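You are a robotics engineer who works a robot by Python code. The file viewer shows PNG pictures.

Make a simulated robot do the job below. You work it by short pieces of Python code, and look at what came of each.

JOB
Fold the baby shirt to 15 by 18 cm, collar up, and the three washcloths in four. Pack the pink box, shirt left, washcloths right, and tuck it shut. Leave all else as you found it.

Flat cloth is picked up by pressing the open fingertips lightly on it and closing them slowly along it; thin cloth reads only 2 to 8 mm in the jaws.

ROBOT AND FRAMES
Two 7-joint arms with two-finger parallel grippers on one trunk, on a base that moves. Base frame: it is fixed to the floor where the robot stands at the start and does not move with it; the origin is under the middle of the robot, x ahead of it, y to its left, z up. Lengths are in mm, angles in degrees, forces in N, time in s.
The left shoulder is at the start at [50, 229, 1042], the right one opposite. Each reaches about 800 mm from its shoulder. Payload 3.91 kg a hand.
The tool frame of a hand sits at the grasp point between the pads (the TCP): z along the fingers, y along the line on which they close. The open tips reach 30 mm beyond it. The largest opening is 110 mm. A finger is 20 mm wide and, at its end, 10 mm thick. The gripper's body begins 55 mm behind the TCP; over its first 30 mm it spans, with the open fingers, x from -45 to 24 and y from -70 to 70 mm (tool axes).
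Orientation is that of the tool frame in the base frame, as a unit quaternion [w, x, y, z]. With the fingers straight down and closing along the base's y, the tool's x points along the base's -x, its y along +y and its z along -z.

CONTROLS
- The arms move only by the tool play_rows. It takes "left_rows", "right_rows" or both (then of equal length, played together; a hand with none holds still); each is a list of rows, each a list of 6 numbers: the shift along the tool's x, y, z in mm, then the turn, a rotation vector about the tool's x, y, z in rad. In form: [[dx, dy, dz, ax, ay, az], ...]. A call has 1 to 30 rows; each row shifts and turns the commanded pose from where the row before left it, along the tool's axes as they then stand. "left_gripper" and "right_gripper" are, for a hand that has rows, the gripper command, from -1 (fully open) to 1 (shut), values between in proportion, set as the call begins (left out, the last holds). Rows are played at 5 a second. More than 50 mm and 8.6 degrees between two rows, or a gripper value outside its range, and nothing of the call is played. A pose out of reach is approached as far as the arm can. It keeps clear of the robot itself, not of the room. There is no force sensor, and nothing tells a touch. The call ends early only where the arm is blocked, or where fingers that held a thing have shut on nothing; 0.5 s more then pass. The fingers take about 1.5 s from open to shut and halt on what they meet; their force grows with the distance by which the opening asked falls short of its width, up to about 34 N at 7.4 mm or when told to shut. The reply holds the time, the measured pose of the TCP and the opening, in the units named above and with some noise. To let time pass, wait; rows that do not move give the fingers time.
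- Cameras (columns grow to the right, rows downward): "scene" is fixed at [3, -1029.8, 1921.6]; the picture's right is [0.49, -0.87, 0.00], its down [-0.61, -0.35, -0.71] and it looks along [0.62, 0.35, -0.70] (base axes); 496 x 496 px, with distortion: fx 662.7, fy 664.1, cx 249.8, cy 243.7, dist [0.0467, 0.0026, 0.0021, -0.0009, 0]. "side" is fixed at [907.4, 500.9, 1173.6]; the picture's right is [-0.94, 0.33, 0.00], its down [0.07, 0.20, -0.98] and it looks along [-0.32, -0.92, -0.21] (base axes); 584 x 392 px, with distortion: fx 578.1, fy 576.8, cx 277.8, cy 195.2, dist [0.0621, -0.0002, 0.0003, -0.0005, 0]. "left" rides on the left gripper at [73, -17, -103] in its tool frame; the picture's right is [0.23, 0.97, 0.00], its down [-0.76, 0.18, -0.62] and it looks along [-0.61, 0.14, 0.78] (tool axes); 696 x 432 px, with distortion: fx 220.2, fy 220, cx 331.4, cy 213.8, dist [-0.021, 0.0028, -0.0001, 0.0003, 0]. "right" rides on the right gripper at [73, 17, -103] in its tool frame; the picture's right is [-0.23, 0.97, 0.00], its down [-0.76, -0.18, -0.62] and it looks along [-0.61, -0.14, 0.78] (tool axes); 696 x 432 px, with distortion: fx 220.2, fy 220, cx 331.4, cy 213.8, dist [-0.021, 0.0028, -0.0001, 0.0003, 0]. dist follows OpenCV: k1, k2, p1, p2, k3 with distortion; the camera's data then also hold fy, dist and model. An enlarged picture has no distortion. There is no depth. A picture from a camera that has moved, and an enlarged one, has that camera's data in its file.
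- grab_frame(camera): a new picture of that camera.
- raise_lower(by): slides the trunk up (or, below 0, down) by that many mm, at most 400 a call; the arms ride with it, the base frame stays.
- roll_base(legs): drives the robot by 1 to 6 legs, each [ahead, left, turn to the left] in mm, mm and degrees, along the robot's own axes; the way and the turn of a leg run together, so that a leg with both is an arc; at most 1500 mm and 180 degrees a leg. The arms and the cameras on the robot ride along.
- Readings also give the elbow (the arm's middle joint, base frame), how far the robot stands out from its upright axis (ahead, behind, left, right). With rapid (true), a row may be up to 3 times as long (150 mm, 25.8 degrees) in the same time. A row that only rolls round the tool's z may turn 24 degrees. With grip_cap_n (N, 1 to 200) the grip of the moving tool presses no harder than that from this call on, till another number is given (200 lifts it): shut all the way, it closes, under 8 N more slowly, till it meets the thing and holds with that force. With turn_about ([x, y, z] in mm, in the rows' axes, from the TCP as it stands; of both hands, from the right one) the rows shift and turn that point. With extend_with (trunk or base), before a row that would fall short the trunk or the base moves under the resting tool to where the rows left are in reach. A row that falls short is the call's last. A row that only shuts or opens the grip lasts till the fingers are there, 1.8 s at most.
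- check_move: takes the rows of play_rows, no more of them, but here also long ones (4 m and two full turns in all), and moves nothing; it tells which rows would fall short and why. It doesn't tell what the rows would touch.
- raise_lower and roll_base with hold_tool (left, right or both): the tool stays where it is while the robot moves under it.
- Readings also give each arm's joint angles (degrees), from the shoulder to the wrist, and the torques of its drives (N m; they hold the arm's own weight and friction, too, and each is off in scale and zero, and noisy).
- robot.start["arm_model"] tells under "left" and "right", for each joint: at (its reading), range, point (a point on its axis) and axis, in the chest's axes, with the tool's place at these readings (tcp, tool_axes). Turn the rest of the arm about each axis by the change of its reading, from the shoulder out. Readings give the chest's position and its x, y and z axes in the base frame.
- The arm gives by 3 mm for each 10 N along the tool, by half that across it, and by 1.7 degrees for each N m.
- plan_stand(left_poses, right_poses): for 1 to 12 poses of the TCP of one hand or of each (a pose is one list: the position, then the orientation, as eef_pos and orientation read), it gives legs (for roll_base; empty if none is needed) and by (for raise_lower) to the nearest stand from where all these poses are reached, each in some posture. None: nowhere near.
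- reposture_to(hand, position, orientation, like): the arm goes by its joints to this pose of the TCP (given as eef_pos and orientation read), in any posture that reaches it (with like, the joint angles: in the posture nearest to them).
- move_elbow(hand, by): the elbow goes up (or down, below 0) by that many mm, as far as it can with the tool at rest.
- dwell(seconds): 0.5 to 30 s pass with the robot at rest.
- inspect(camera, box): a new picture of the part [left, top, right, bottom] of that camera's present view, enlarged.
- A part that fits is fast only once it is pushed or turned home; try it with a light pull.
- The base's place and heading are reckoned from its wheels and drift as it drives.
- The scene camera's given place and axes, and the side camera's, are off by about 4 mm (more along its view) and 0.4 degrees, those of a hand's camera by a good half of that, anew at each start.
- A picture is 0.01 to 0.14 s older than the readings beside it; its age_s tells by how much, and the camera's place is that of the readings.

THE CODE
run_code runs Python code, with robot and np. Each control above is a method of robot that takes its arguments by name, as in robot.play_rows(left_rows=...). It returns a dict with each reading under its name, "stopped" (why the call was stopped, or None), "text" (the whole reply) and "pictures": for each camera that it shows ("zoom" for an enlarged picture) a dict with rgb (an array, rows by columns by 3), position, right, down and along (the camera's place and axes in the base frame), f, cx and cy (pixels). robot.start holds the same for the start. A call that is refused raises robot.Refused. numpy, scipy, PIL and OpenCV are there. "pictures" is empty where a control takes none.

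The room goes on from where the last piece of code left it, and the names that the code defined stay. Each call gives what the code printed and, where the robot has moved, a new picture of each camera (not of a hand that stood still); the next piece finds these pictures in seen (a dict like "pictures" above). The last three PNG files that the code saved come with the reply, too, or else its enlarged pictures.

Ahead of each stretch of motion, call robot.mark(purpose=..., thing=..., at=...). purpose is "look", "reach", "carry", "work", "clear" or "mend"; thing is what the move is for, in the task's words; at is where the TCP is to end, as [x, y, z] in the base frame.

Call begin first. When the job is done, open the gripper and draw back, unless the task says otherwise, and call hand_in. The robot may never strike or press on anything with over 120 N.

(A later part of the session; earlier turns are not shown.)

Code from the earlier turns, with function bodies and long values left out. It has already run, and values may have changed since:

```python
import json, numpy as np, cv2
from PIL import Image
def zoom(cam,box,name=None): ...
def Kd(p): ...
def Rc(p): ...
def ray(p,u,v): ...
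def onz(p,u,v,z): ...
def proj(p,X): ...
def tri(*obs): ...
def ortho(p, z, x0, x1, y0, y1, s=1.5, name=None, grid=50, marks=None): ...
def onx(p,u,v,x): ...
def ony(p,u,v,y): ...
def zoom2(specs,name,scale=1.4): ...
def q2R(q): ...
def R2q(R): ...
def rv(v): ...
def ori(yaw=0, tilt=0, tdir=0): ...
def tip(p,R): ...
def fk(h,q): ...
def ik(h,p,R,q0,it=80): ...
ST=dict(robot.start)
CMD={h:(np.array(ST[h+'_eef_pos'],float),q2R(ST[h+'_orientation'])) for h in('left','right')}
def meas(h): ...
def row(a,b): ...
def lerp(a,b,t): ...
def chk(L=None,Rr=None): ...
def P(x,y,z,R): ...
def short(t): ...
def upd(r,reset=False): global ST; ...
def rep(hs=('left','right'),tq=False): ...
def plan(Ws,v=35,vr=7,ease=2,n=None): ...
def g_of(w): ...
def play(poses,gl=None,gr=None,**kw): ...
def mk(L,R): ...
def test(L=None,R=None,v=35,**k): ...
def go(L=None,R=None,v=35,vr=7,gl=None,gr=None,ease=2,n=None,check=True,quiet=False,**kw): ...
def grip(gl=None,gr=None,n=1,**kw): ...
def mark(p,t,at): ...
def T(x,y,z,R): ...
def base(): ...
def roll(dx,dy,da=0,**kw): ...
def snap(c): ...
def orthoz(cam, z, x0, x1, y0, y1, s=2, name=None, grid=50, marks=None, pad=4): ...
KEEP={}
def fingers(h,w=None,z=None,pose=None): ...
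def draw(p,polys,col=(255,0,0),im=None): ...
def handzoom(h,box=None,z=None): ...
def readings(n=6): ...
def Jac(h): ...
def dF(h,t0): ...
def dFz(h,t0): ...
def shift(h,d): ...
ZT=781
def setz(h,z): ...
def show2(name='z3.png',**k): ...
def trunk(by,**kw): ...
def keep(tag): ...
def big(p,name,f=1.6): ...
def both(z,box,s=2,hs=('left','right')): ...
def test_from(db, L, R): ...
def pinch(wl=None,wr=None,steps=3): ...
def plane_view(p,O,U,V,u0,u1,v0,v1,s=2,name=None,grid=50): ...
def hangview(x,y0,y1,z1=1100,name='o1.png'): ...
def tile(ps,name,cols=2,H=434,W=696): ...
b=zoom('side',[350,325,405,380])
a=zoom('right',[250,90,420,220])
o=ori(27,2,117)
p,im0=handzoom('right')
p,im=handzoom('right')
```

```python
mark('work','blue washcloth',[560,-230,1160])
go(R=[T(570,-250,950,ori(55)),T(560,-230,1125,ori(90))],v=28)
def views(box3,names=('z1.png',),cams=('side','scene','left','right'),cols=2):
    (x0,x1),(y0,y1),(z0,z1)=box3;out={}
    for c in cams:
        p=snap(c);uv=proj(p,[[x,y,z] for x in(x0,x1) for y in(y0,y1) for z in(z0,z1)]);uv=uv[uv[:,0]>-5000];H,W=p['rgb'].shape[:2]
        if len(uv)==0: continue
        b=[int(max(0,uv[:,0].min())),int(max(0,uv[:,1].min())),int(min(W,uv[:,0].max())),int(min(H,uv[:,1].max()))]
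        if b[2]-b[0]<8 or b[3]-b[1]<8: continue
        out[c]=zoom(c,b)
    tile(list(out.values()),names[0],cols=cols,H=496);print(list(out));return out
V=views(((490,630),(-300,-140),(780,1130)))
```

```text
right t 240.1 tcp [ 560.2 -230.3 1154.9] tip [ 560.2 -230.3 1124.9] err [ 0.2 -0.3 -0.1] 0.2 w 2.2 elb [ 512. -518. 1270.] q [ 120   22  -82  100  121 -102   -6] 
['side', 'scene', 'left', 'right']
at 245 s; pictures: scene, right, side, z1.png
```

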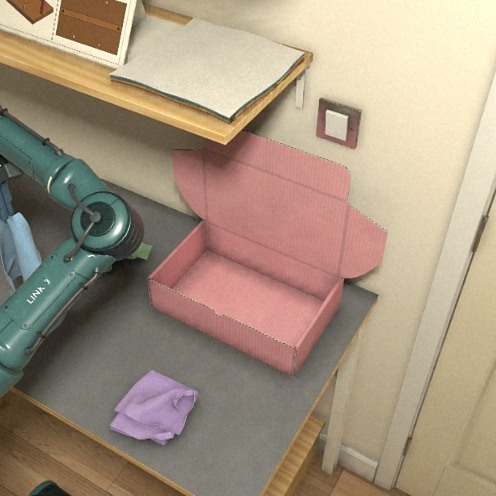

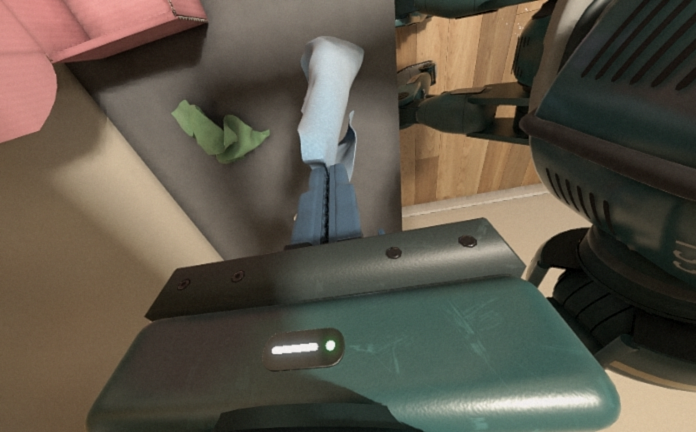

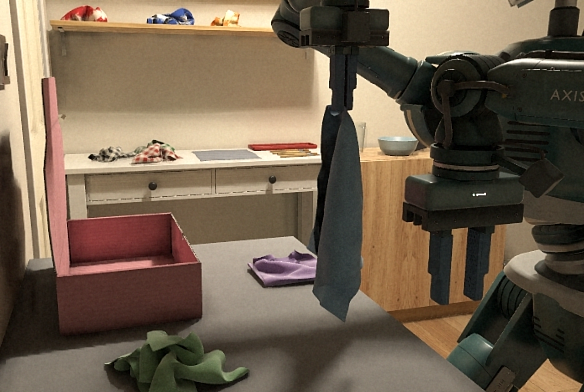

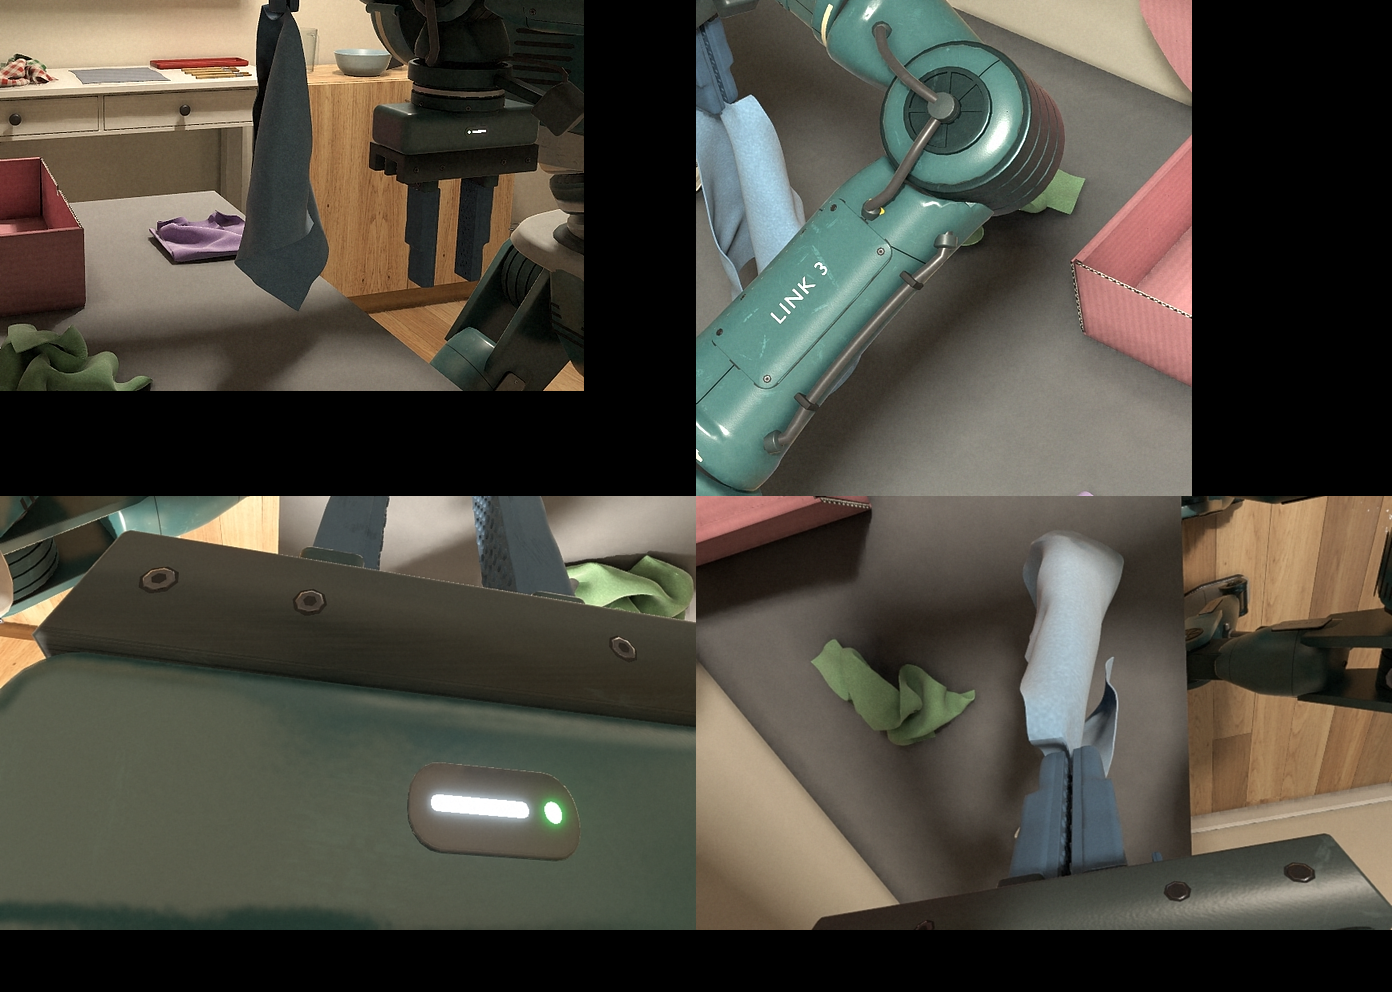

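```python
mark('reach','blue washcloth',[540,-160,920])
go(L=[T(530,-40,935,ori(-90,40,-90)),T(525,-85,925,ori(-90,72,-90))],v=30,gl=50)
upd(robot.dwell(seconds=1.5))
a=zoom('side',[270,95,410,335]);b=zoom('left',[200,0,470,300]);c=zoom('scene',[0,190,70,310]);d=zoom('right',[280,20,400,260])
tile([a,b,c,d],'z1.png',H=496)
V=dict(side=a,left=b,scene=c,right=d)
```

```text
left t 248.8 tcp [526.  -55.8 934.3] tip [526.  -84.3 925. ] err [1.  0.7 0. ] 0.1 w 49.8 elb [ 327.  333. 1079.] q [ 62  76 -87 125 151 -38 -92]
at 250 s; pictures: scene, left, side, z1.png
```

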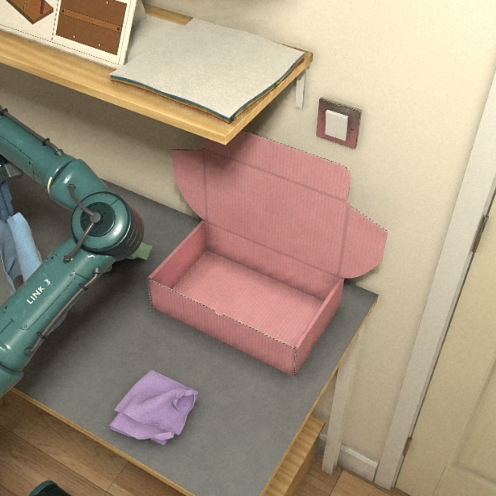

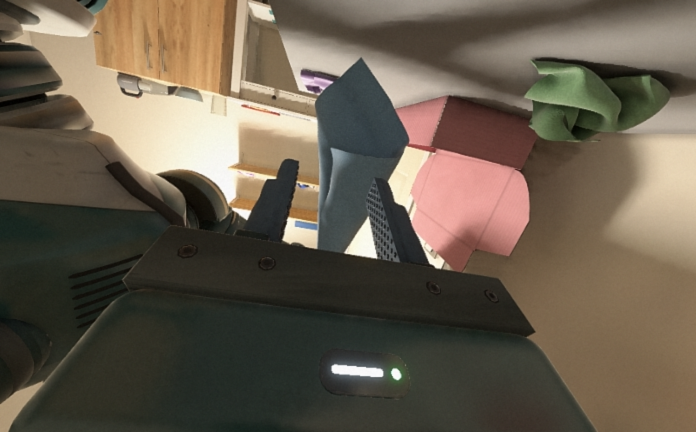

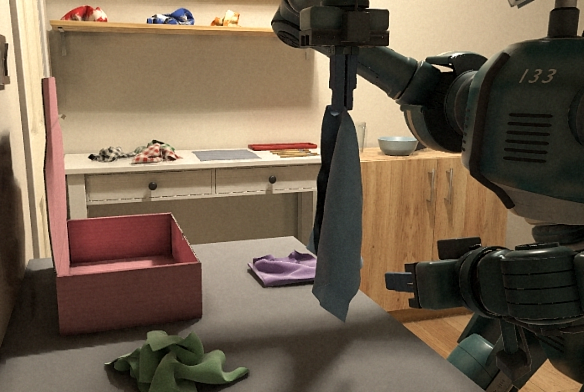

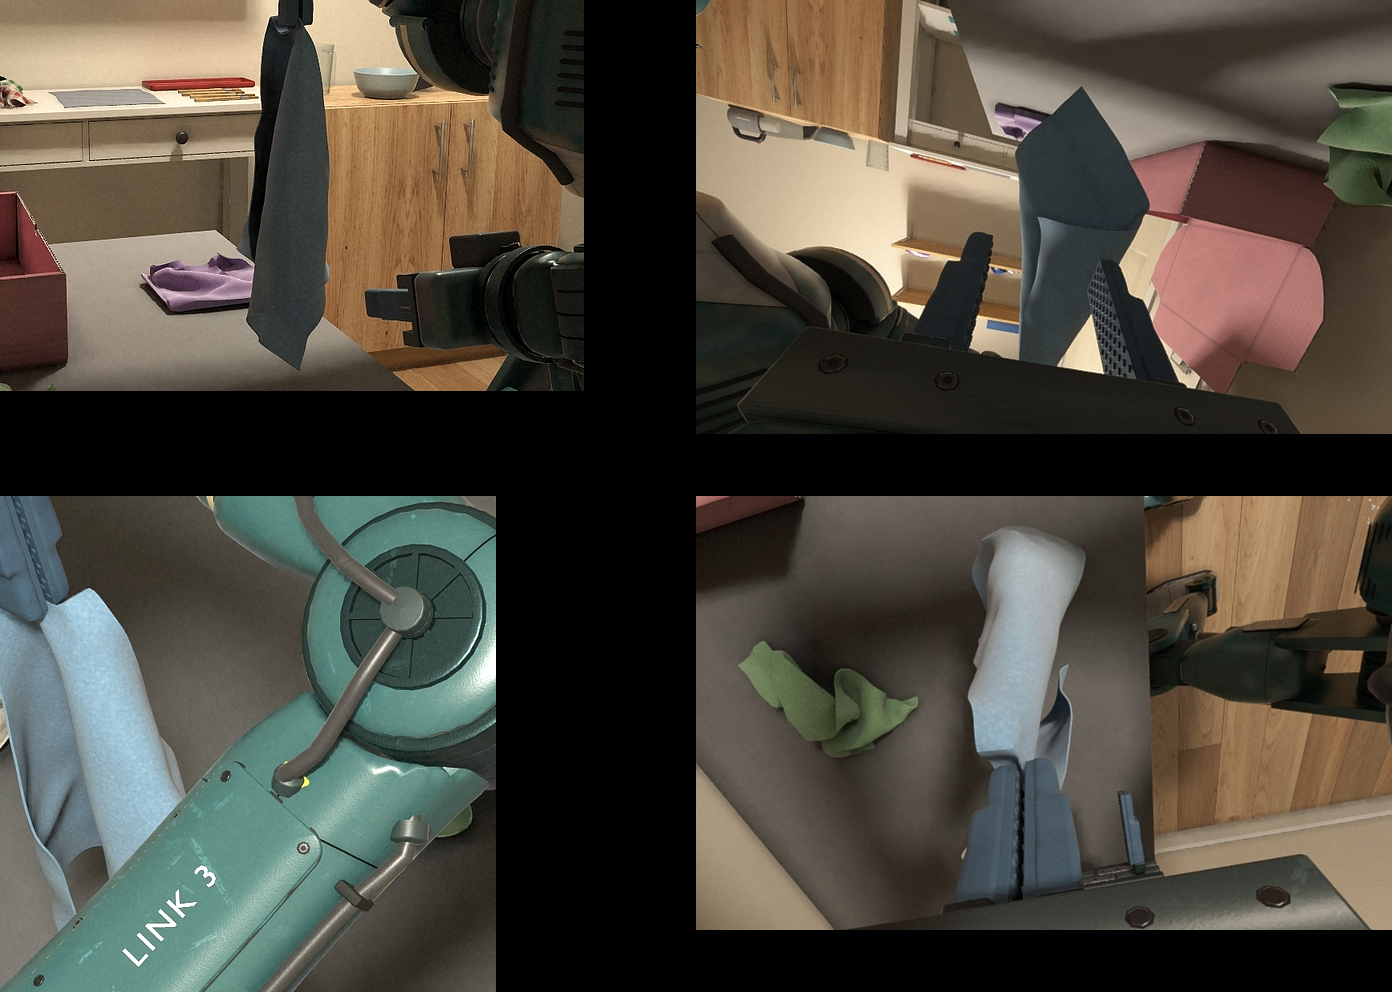

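```python
a=zoom('side',[270,235,405,326]);b=zoom('left',[280,50,450,190]);c=zoom('scene',[0,235,70,305]);d=zoom('right',[290,100,390,190])
e=zoom('right',[280,25,390,110])
tile([a,b,c,d,e],'z1.png',H=496)
V=dict(side=a,left=b,scene=c,right=d,right2=e)
```

```text
at 250 s; pictures: z1.png
```

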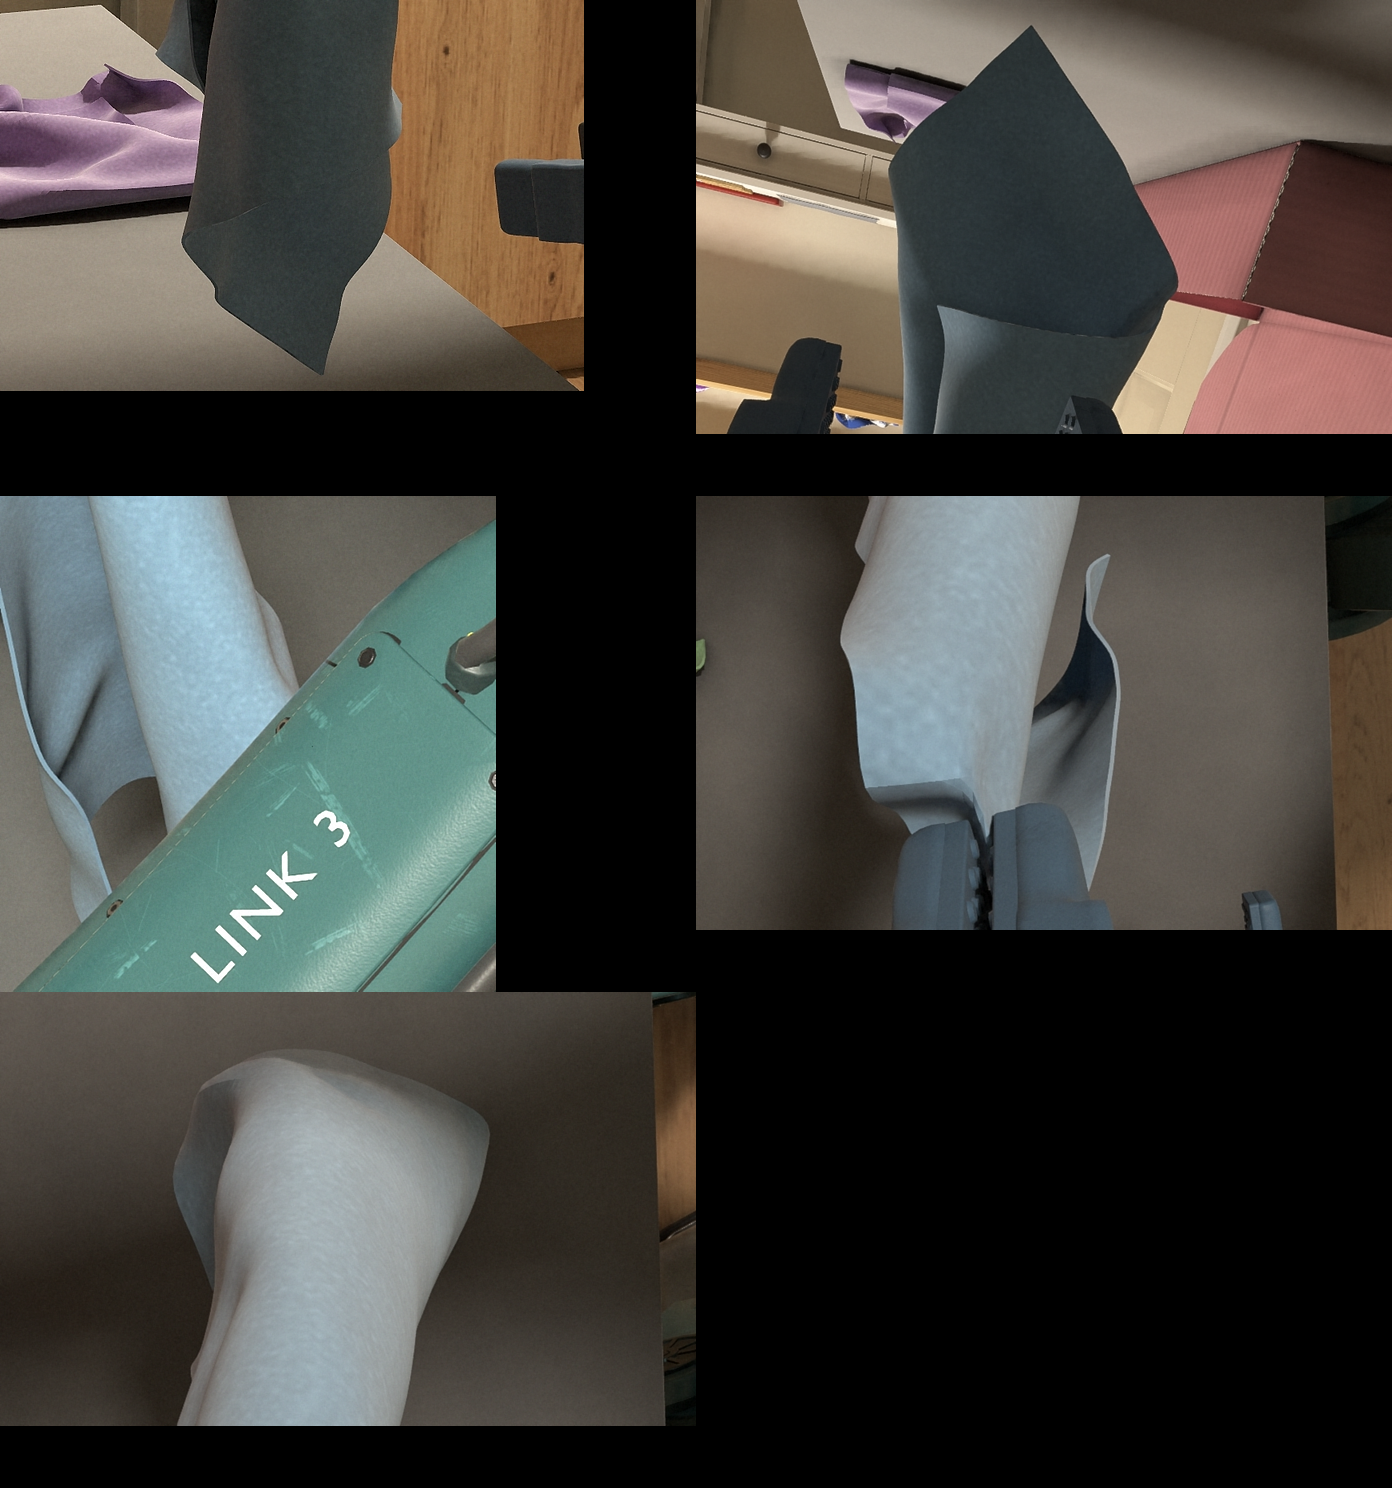

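```python
print('P2',tri((V['right'],413,60),(V['left'],241,305)),tri((V['right'],413,60),(V['left'],241,305),(V['side'],390,150)))
print('P3',tri((V['left'],336,26),(V['side'],322,375)))
print('bend',tri((V['left'],482,280),(V['side'],182,243)))
for z in (880,900,920): print('P4 ray',onz(V['side'],156,53,z).round(), onz(V['right2'],174,180,z).round(),onz(V['right'],160,45,z).round())
for v in (90,130,190,260,330): print('edge',v,[onz(V['right'],u,vv,z).round() for (u,vv) in [({90:392,130:396,190:423,260:417,330:408}[v],v)] for z in(920,1000)])
```

```text
P2 (array([ 531.3, -213.7,  911.4]), [0.3, 0.3]) (array([ 531.9, -209.3,  903.4]), [2.3, 7.8, 7.6])
P3 (array([ 545.5, -230.4,  807.2]), [0.4, 0.4])
bend (array([ 615.4, -190.5,  881.4]), [1.1, 1.1])
P4 ray [ 546. -384.  880.] [ 592. -292.  880.] [ 611. -229.  880.]
P4 ray [ 571. -324.  900.] [ 589. -293.  900.] [ 608. -233.  900.]
P4 ray [ 595. -264.  920.] [ 587. -293.  920.] [ 604. -237.  920.]
edge 90 [array([ 540., -209.,  920.]), array([ 540., -231., 1000.])]
edge 130 [array([ 540., -197.,  920.]), array([ 541., -222., 1000.])]
edge 190 [array([ 535., -176.,  920.]), array([ 537., -207., 1000.])]
edge 260 [array([ 541., -153.,  920.]), array([ 542., -189., 1000.])]
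edge 330 [array([ 549., -129.,  920.]), array([ 547., -170., 1000.])]
at 250 s; pictures: none, as the robot has not moved
```

```python
oL=ori(-48,72,-48)
go(L=[T(530,-125,932,oL)],R=[T(575,-235,1125,ori(-27))],v=30,vr=5.5,gl=50)
upd(robot.dwell(seconds=2))
a=zoom('side',[255,215,405,326]);b=zoom('left',[230,30,470,240]);c=zoom('scene',[0,215,90,305]);d=zoom('right',[250,40,430,220])
tile([a,b,c,d],'z1.png',H=496)
V=dict(side=a,left=b,scene=c,right=d)
```

```text
left hand would fall short: row 13, 14, 15, 16, 17 (row 13: joint 4 at its end (1 is at the shoulder); short by 4.0 mm and 3.0 degrees; the last pose is in reach with the trunk moved by 100.0 mm; with extend_with the robot looks for a place from which the rows are in reach)
Traceback (most recent call last):
  File "code79", line 3, in <module>
    go(L=[T(530,-125,932,oL)],R=[T(575,-235,1125,ori(-27))],v=30,vr=5.5,gl=50)
    ~~^^^^^^^^^^^^^^^^^^^^^^^^^^^^^^^^^^^^^^^^^^^^^^^^^^^^^^^^^^^^^^^^^^^^^^^^
  File "code10", line 68, in go
    print(t); raise RuntimeError('not in reach')
              ^^^^^^^^^^^^^^^^^^^^^^^^^^^^^^^^^^
RuntimeError: not in reach
at 250 s; pictures: scene, side
```

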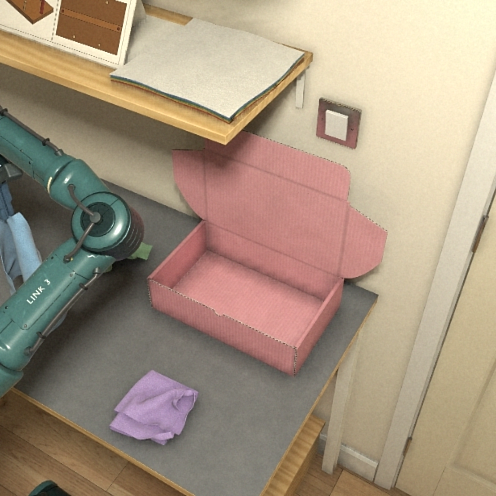

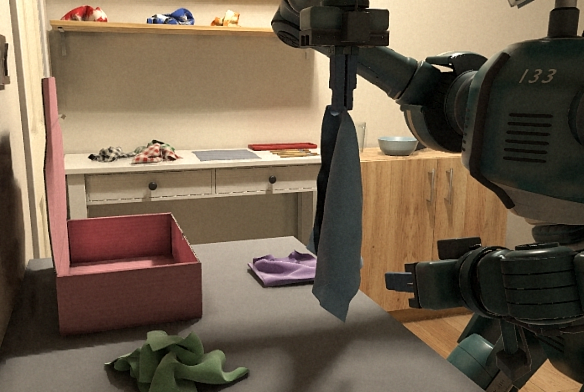

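```python
oL=ori(-58,74,-58)
go(L=[T(585,-145,930,oL)],R=[T(618,-245,1125,ori(-37))],v=30,vr=5.5,gl=50)
upd(robot.dwell(seconds=2))
a=zoom('side',[225,215,385,326]);b=zoom('left',[230,30,470,240]);c=zoom('scene',[10,195,110,295]);d=zoom('right',[250,40,430,220])
tile([a,b,c,d],'z1.png',H=496)
V=dict(side=a,left=b,scene=c,right=d)
```

```text
left t 255.7 tcp [ 570.3 -120.1  938.1] tip [ 585.5 -144.6  929.7] err [ 0.6  0.4 -0.2] 0.5 w 49.8 elb [ 406.  303. 1110.] q [  89   62 -122  137  143   21  -72] 
right t 255.7 tcp [ 618.1 -245.2 1154.7] tip [ 618.1 -245.1 1124.7] err [ 0.1 -0.2 -0.3] 0.2 w 2.2 elb [ 476. -510. 1323.] q [ 134   20 -106   90  130  -92  102]
at 259 s; pictures: scene, right, left, side, z1.png
```

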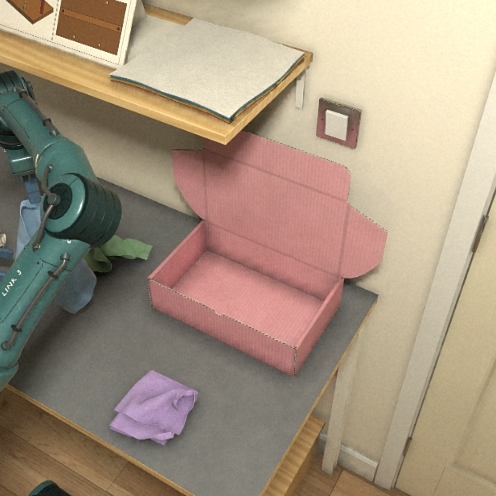

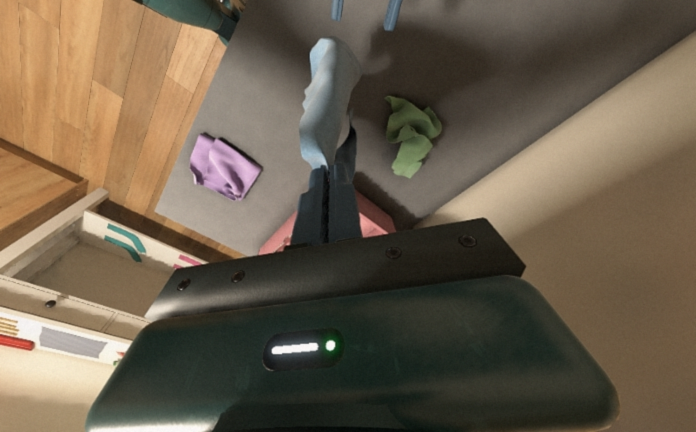

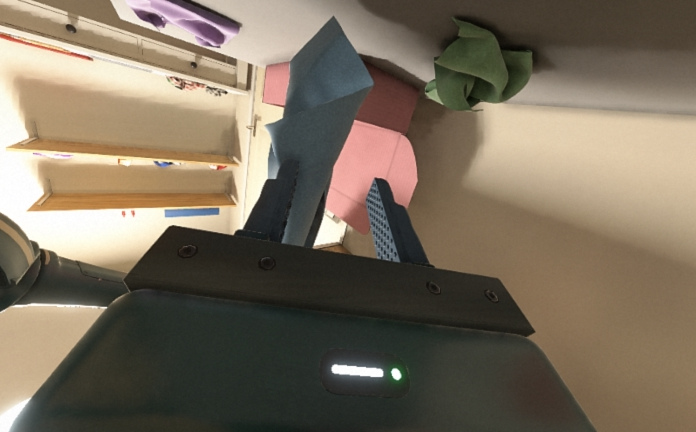

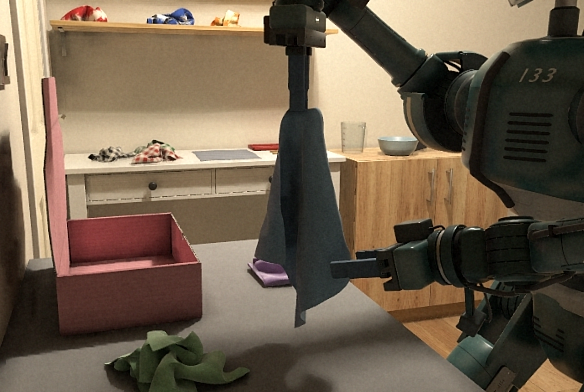

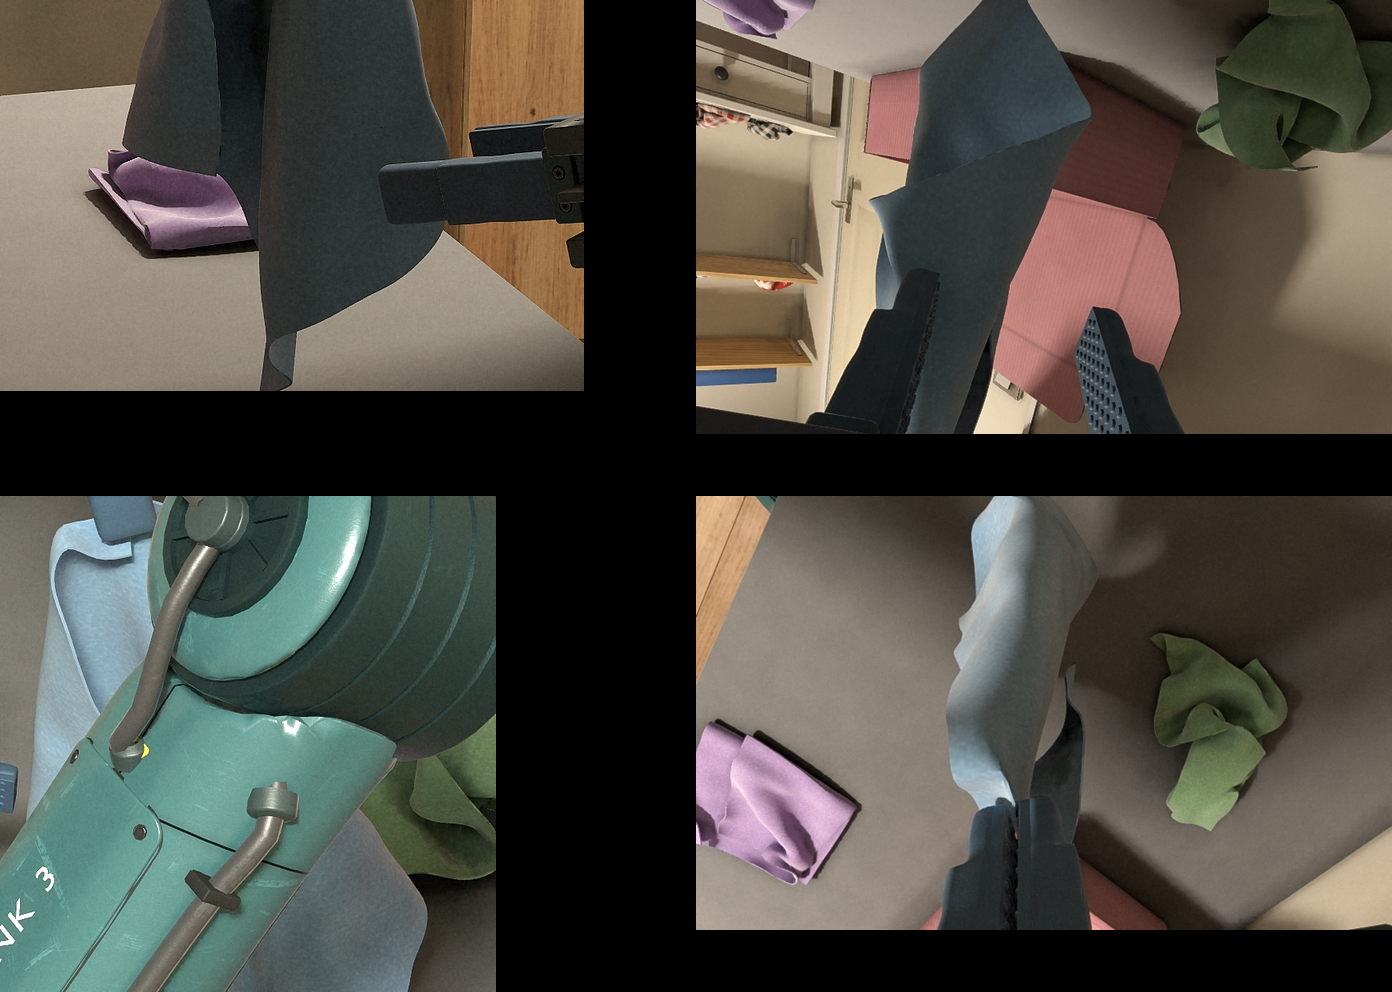

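```python
print('P2',tri((V['right'],377,169),(V['side'],218,175)))
print('wing back',tri((V['scene'],428,418),(V['side'],122,146)))
print('roll low bend',tri((V['left'],395,117),(V['right'],402,72)),tri((V['left'],395,117),(V['side'],268,335)))
print('P4?',[ (onz(V['left'],177,199,z)).round() for z in(900,910,920)])
Image.fromarray(plane_view(zoom('right',[250,10,430,220]),[0,0,910],[0,1,0],[1,0,0],-120,-330,730,520,4,grid=10)).save('o1.png')
```

```text
P2 (array([ 644.2, -228.3,  910.3]), [1.5, 1.5])
wing back (array([ 658.1, -296.5,  901.5]), [3.5, 3.5])
roll low bend (array([ 631.9, -181.1,  857.9]), [3.0, 3.0]) (array([ 638.2, -184. ,  858. ]), [0.9, 0.9])
P4? [array([ 520., -101.,  900.]), array([ 585., -274.,  910.]), array([ 650., -448.,  920.])]
at 259 s; pictures: o1.png
```

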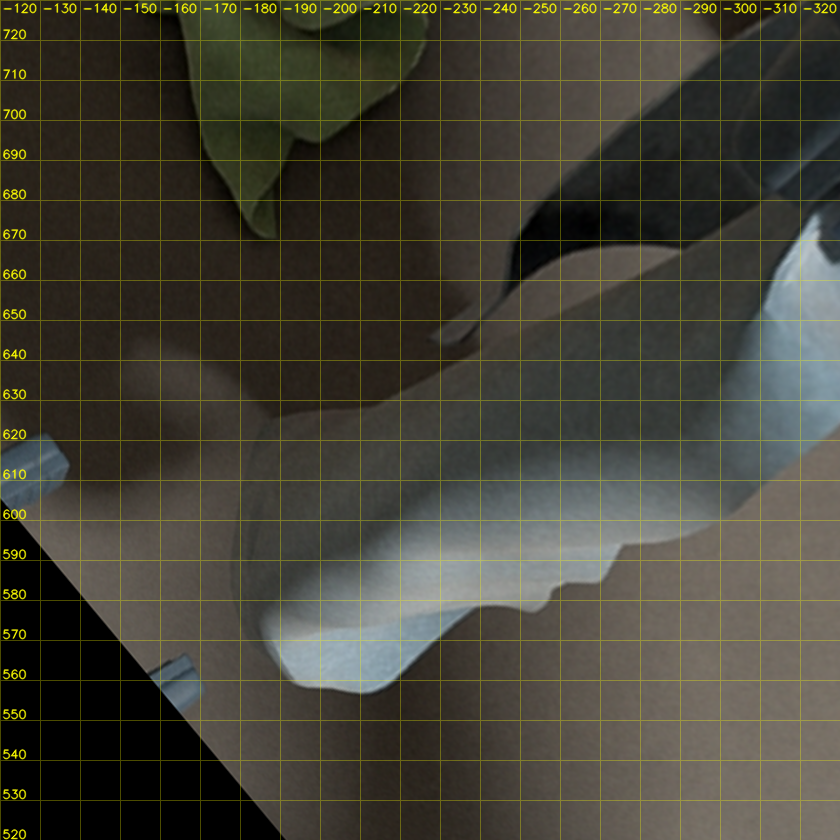

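```python
oL=ori(-103,64,-103)
go(L=[T(640,-150,948,ori(-85,68,-85)),T(662,-196,942,oL)],v=24,gl=34)
a=zoom('side',[225,215,345,300]);b=zoom('left',[250,70,430,220]);d=zoom('right',[300,40,430,170])
tile([a,b,d],'z1.png',H=434)
V=dict(side=a,left=b,right=d)
```

```text
left t 261.2 tcp [ 668.6 -169.7  956.1] tip [ 662.5 -196.   942.9] err [0.5 0.  0.9] 0.1 w 33.8 elb [ 499.  212. 1070.] q [ 78  38 -88  88 143 -55 -77]
at 261 s; pictures: scene, left, side, z1.png
```

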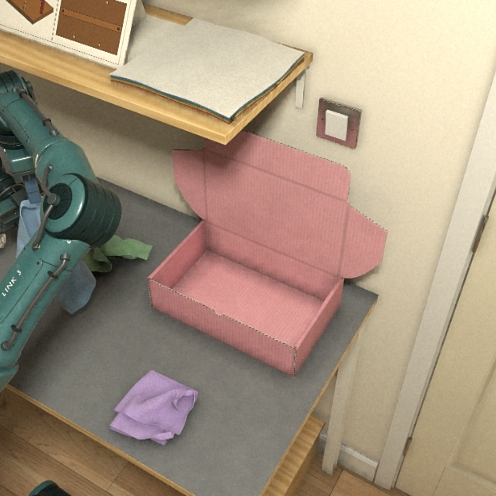

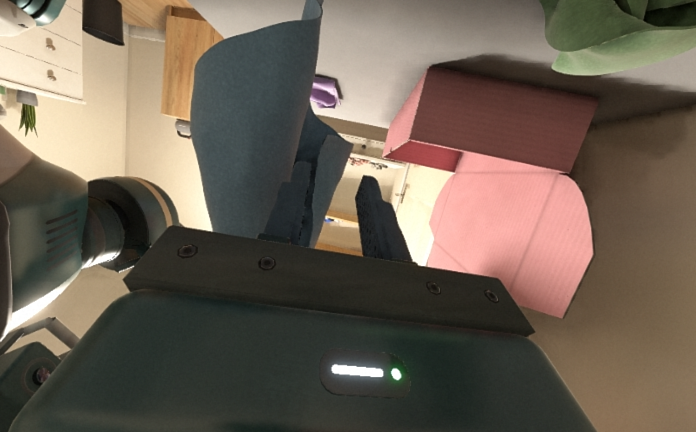

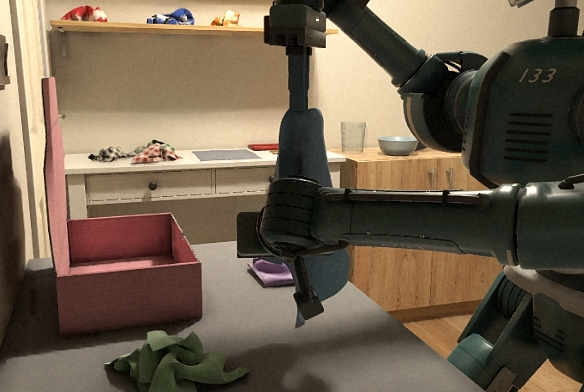

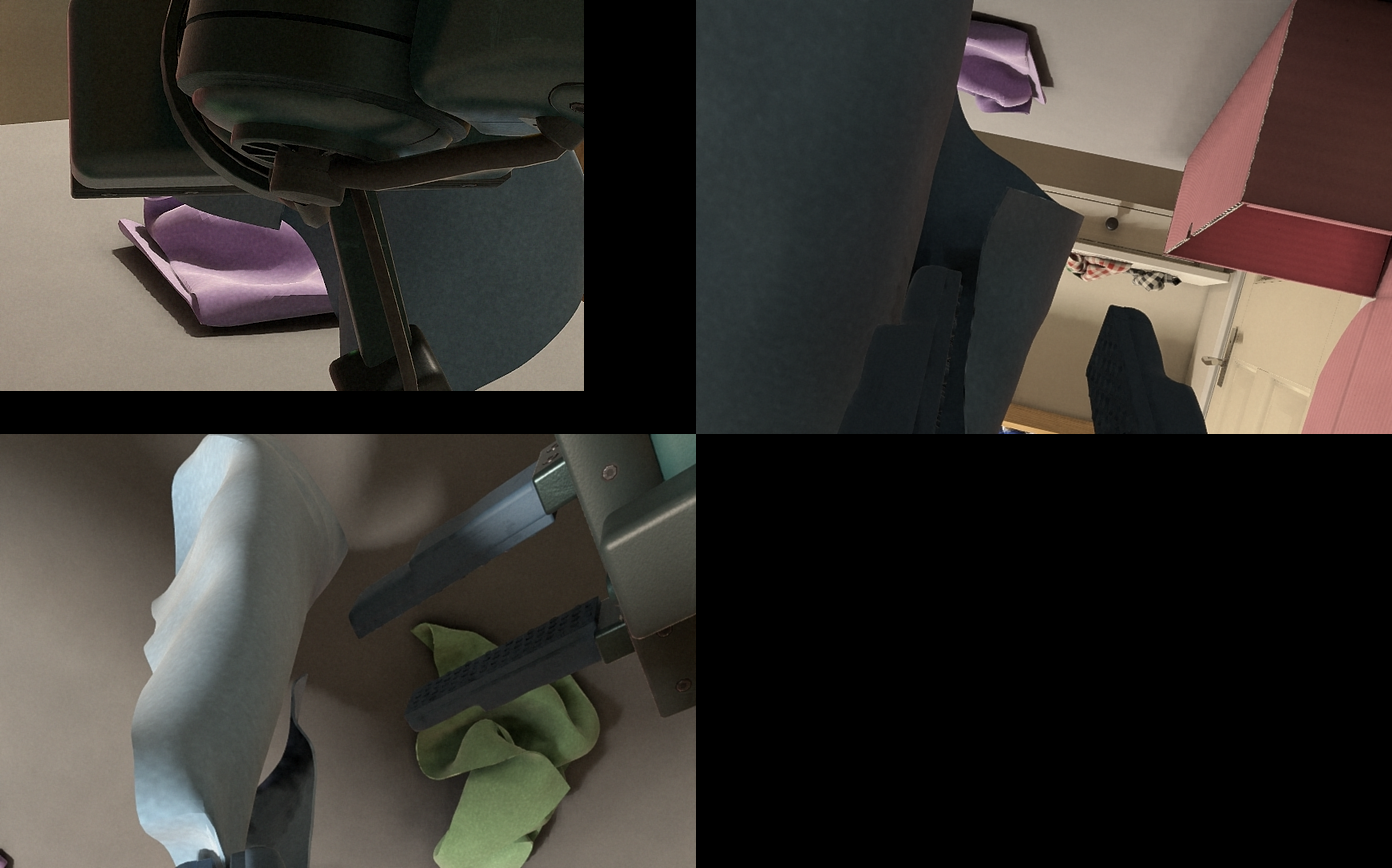

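```python
X,e=tri((V['left'],310,190),(V['right'],305,241));print(X,e)
p,R=meas('left');print('tool',(R.T@(X-p)).round(1))
# along the left ray at the depth found
o,r=ray(V['left'],310,190);Xl=o+r*((X-o)@r);print(Xl.round(1),(R.T@(Xl-p)).round(1))
X2,e=tri((V['left'],385,215),(V['side'],157,207));print('wing',X2,e,(R.T@(X2-p)).round(1))
# left fingertips as the right camera sees them
for Q in fingers('left'): print(proj(V['right'],Q).round())
```

```text
[ 647.5 -231.3  909.8] [0.4, 0.4]
tool [13.2 -6.6 78.5]
[ 647.1 -231.2  909.7] [13.3 -7.  78.6]
wing [ 668.2 -277.   905.5] [1.7, 1.7] [ -0.5  23.9 116.2]
[[424. 238.]
 [436. 258.]
 [426. 284.]
 [414. 263.]]
[[384. 164.]
 [371. 140.]
 [358. 164.]
 [371. 188.]]
at 261 s; pictures: none, as the robot has not moved
```

```python
def tshift(h,d): return (CMD[h][0]+CMD[h][1]@np.array(d,float),CMD[h][1])
go(L=[tshift('left',[5,0,70])],v=14)
p,im0=handzoom('left')
grip(0,None)
p,im=handzoom('left');rep(['left'])
d=zoom('right',[300,60,430,190])
tile([{'rgb':im0},{'rgb':im},d],'z1.png')
```

```text
left t 263.0 tcp [ 654.5 -229.4  919.7] tip [ 648.4 -255.7  906.6] err [ 0.1 -0.5 -0.3] 0.2 w 33.8 elb [ 517.  176. 1052.] q [ 76  30 -91  87 140 -47 -76] 
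left t 264.4 tcp [ 654.7 -228.9  920.1] tip [ 648.6 -255.2  907. ] err [ 0.3 -0.   0.1] 0.0 w 1.9 elb [ 517.  176. 1052.] q [ 76  30 -91  87 140 -47 -76]
at 266 s; pictures: scene, left, side, z1.png
```

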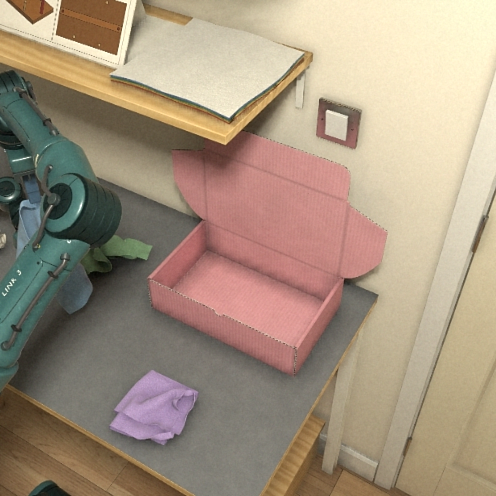

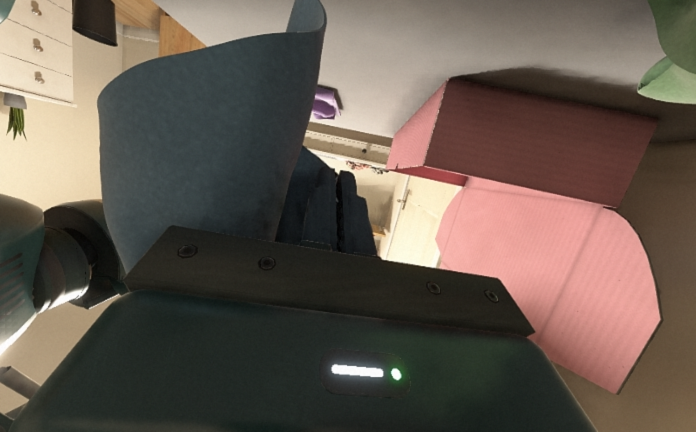

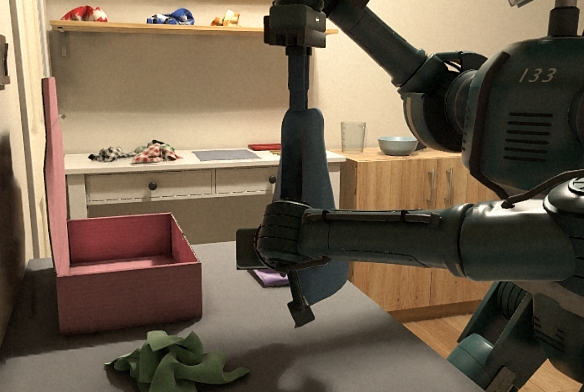

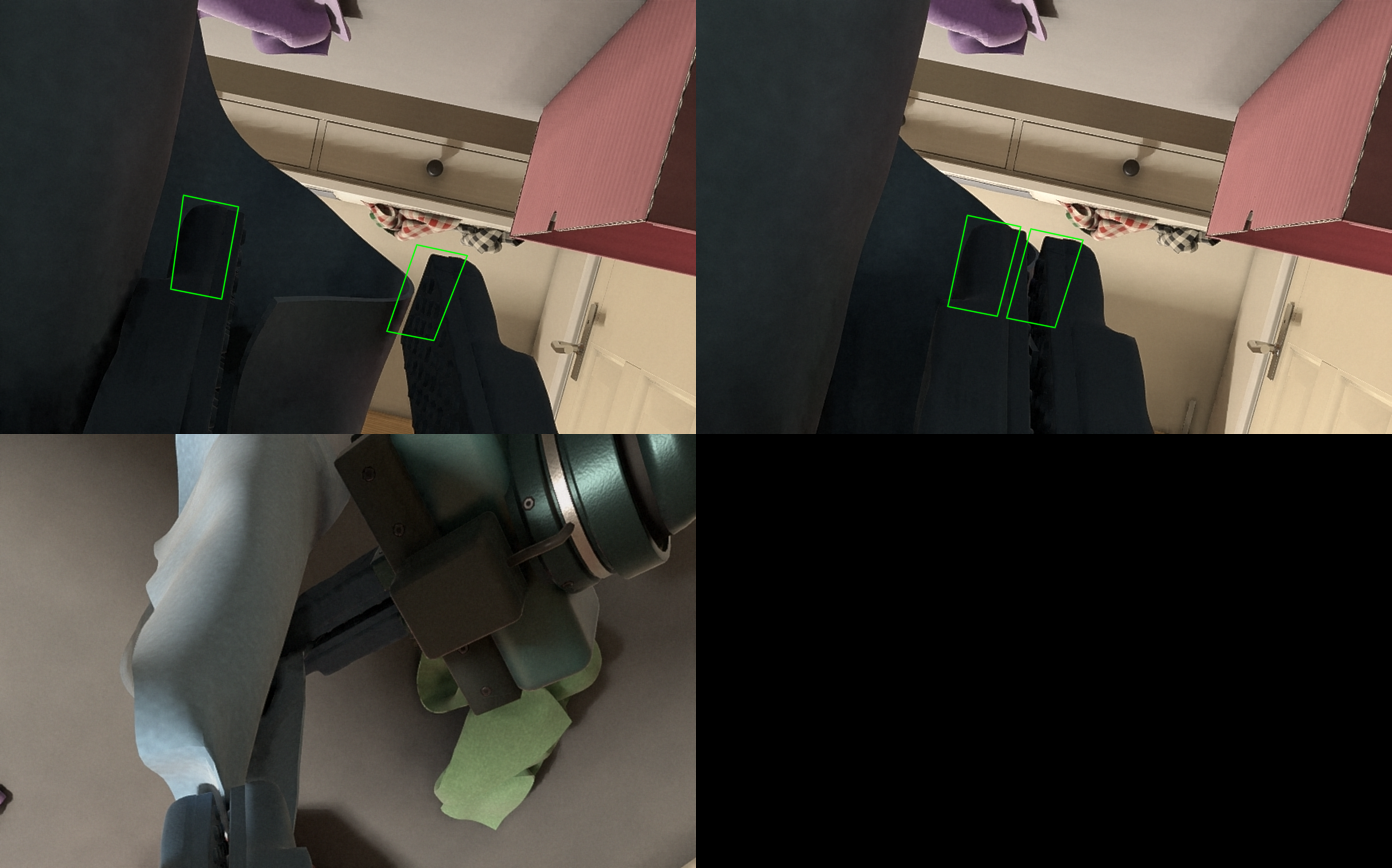

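```python
mark('work','blue washcloth',[475,-4,1075])
go(L=[T(615,-175,935,ori(-98,52,-98)),T(545,-80,985,ori(-93,28,-93)),T(475,-5,1047,ori(-90))],R=[T(588,-247,1118,ori(5)),T(532,-240,1092,ori(52,6,90)),T(475,-227,1047,ori(90,15,90))],v=24,vr=6.5)
upd(robot.dwell(seconds=1))
hangview(470,60,-290)
a=zoom('left',[220,40,450,260]);b=zoom('right',[210,40,440,260])
Image.fromarray(np.hstack([a['rgb'],b['rgb']])).save('z2.png')
```

```text
left t 271.4 tcp [ 474.6   -5.5 1077. ] tip [ 474.6   -5.4 1047. ] err [-0.4 -0.5  0. ] 0.2 w 1.9 elb [ 382.  280. 1258.] q [ 136   55 -105  135  125  -90  -15] 
right t 271.4 tcp [ 475.4 -233.6 1076.3] tip [ 475.5 -225.6 1047.4] err [0.4 1.2 0.3] 0.6 w 2.2 elb [ 501. -582. 1226.] q [112  35 -81 130 116 -79   9]
at 273 s; pictures: scene, right, left, side, o1.png, z2.png
```

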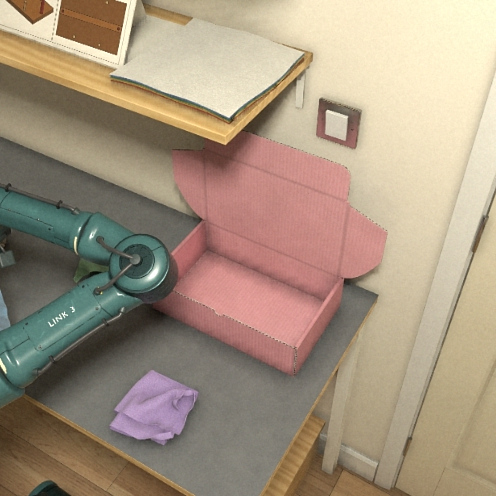

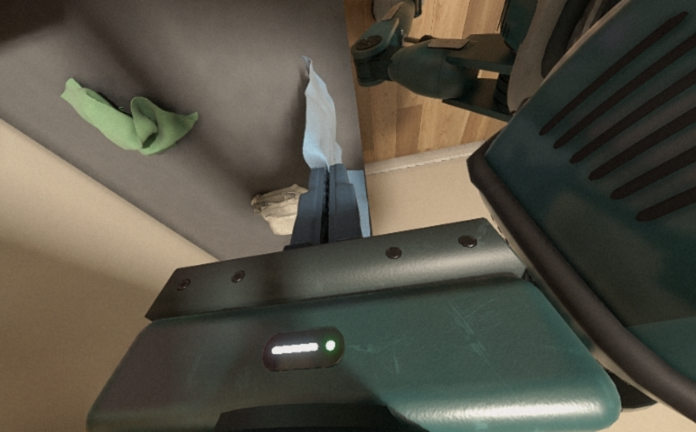

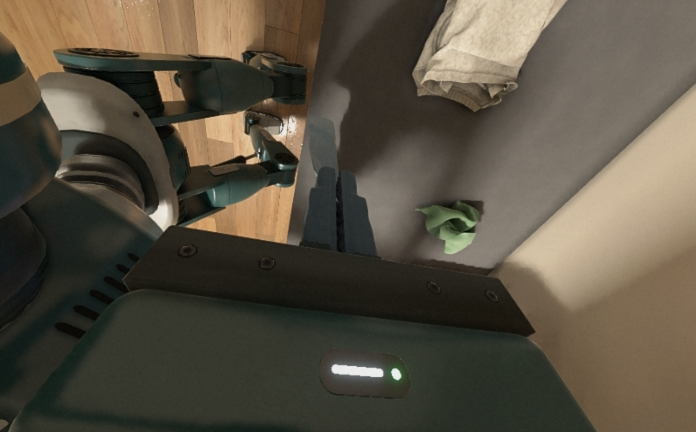

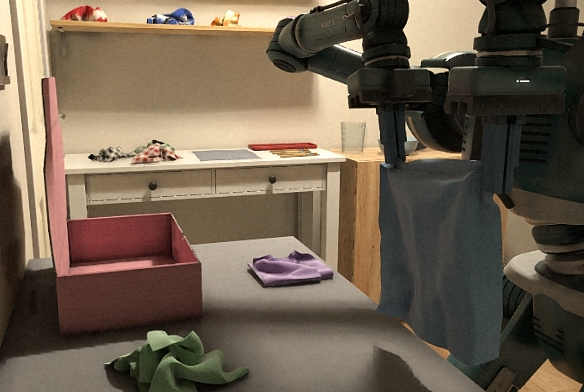

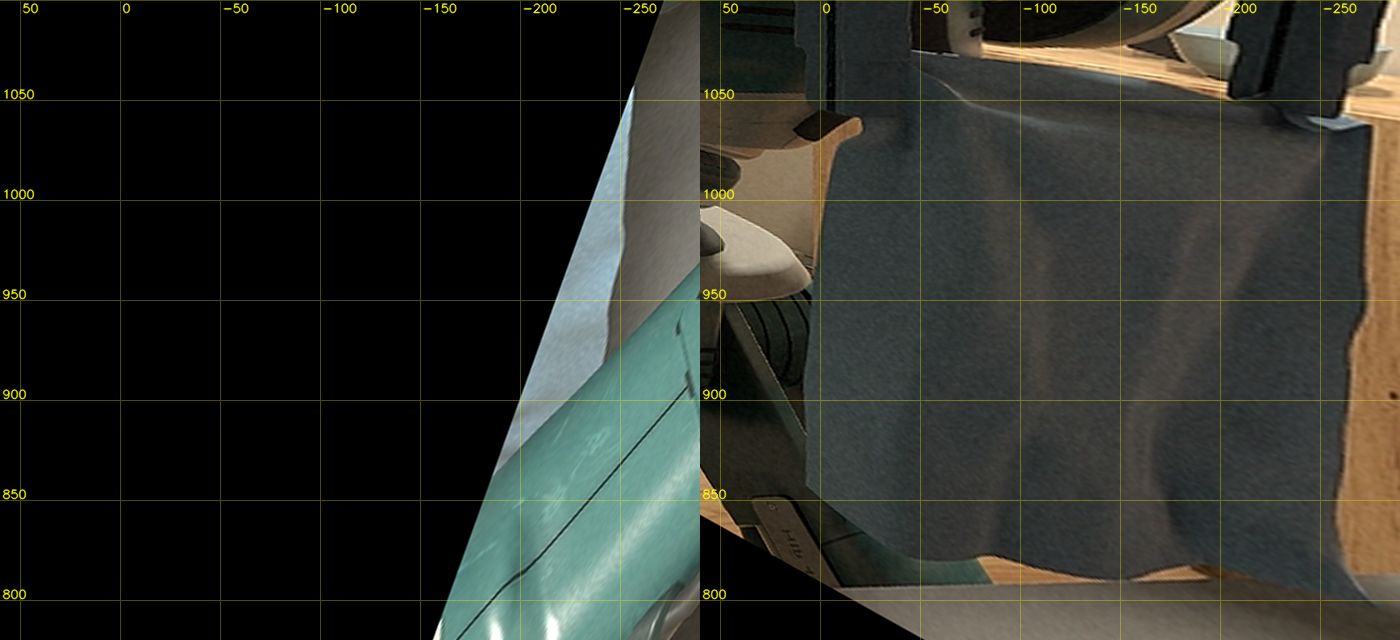

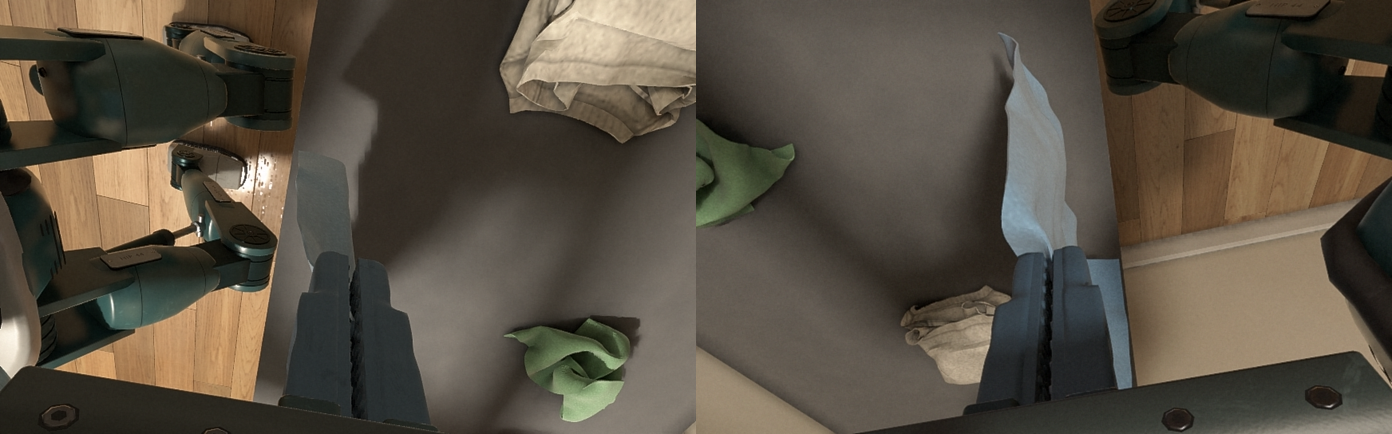

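```python
mark('work','blue washcloth',[505,-5,820])
xs=[(474,1024,0,14),(504,1010,2,14),(568,955,4,13),(625,902,7,11),(672,862,10,9),(656,895,5,12),(600,904,0,13)]
go(L=[T(x-a,-5,z-b,ori(-90)) for x,z,a,b in xs],R=[T(x,-225,z,ori(90,12,90)) for x,z,a,b in xs],v=22)
both(ZT+3,(420,660,-290,50),2.5)
```

```text
left t 277.5 tcp [600.3  -4.8 920.8] tip [600.3  -4.7 890.8] err [ 0.3  0.2 -0.2] 0.2 w 1.9 elb [ 462.  246. 1202.] q [ 113   45 -120  117   99  -72  -25] 
right t 277.5 tcp [ 600.4 -231.1  933. ] tip [ 600.4 -224.8  903.7] err [ 0.4  0.1 -0.3] 0.1 w 2.2 elb [ 532. -562. 1151.] q [ 97  31 -98 112  96 -72 -10]
at 278 s; pictures: scene, right, left, side, o1.png, o2.png
```

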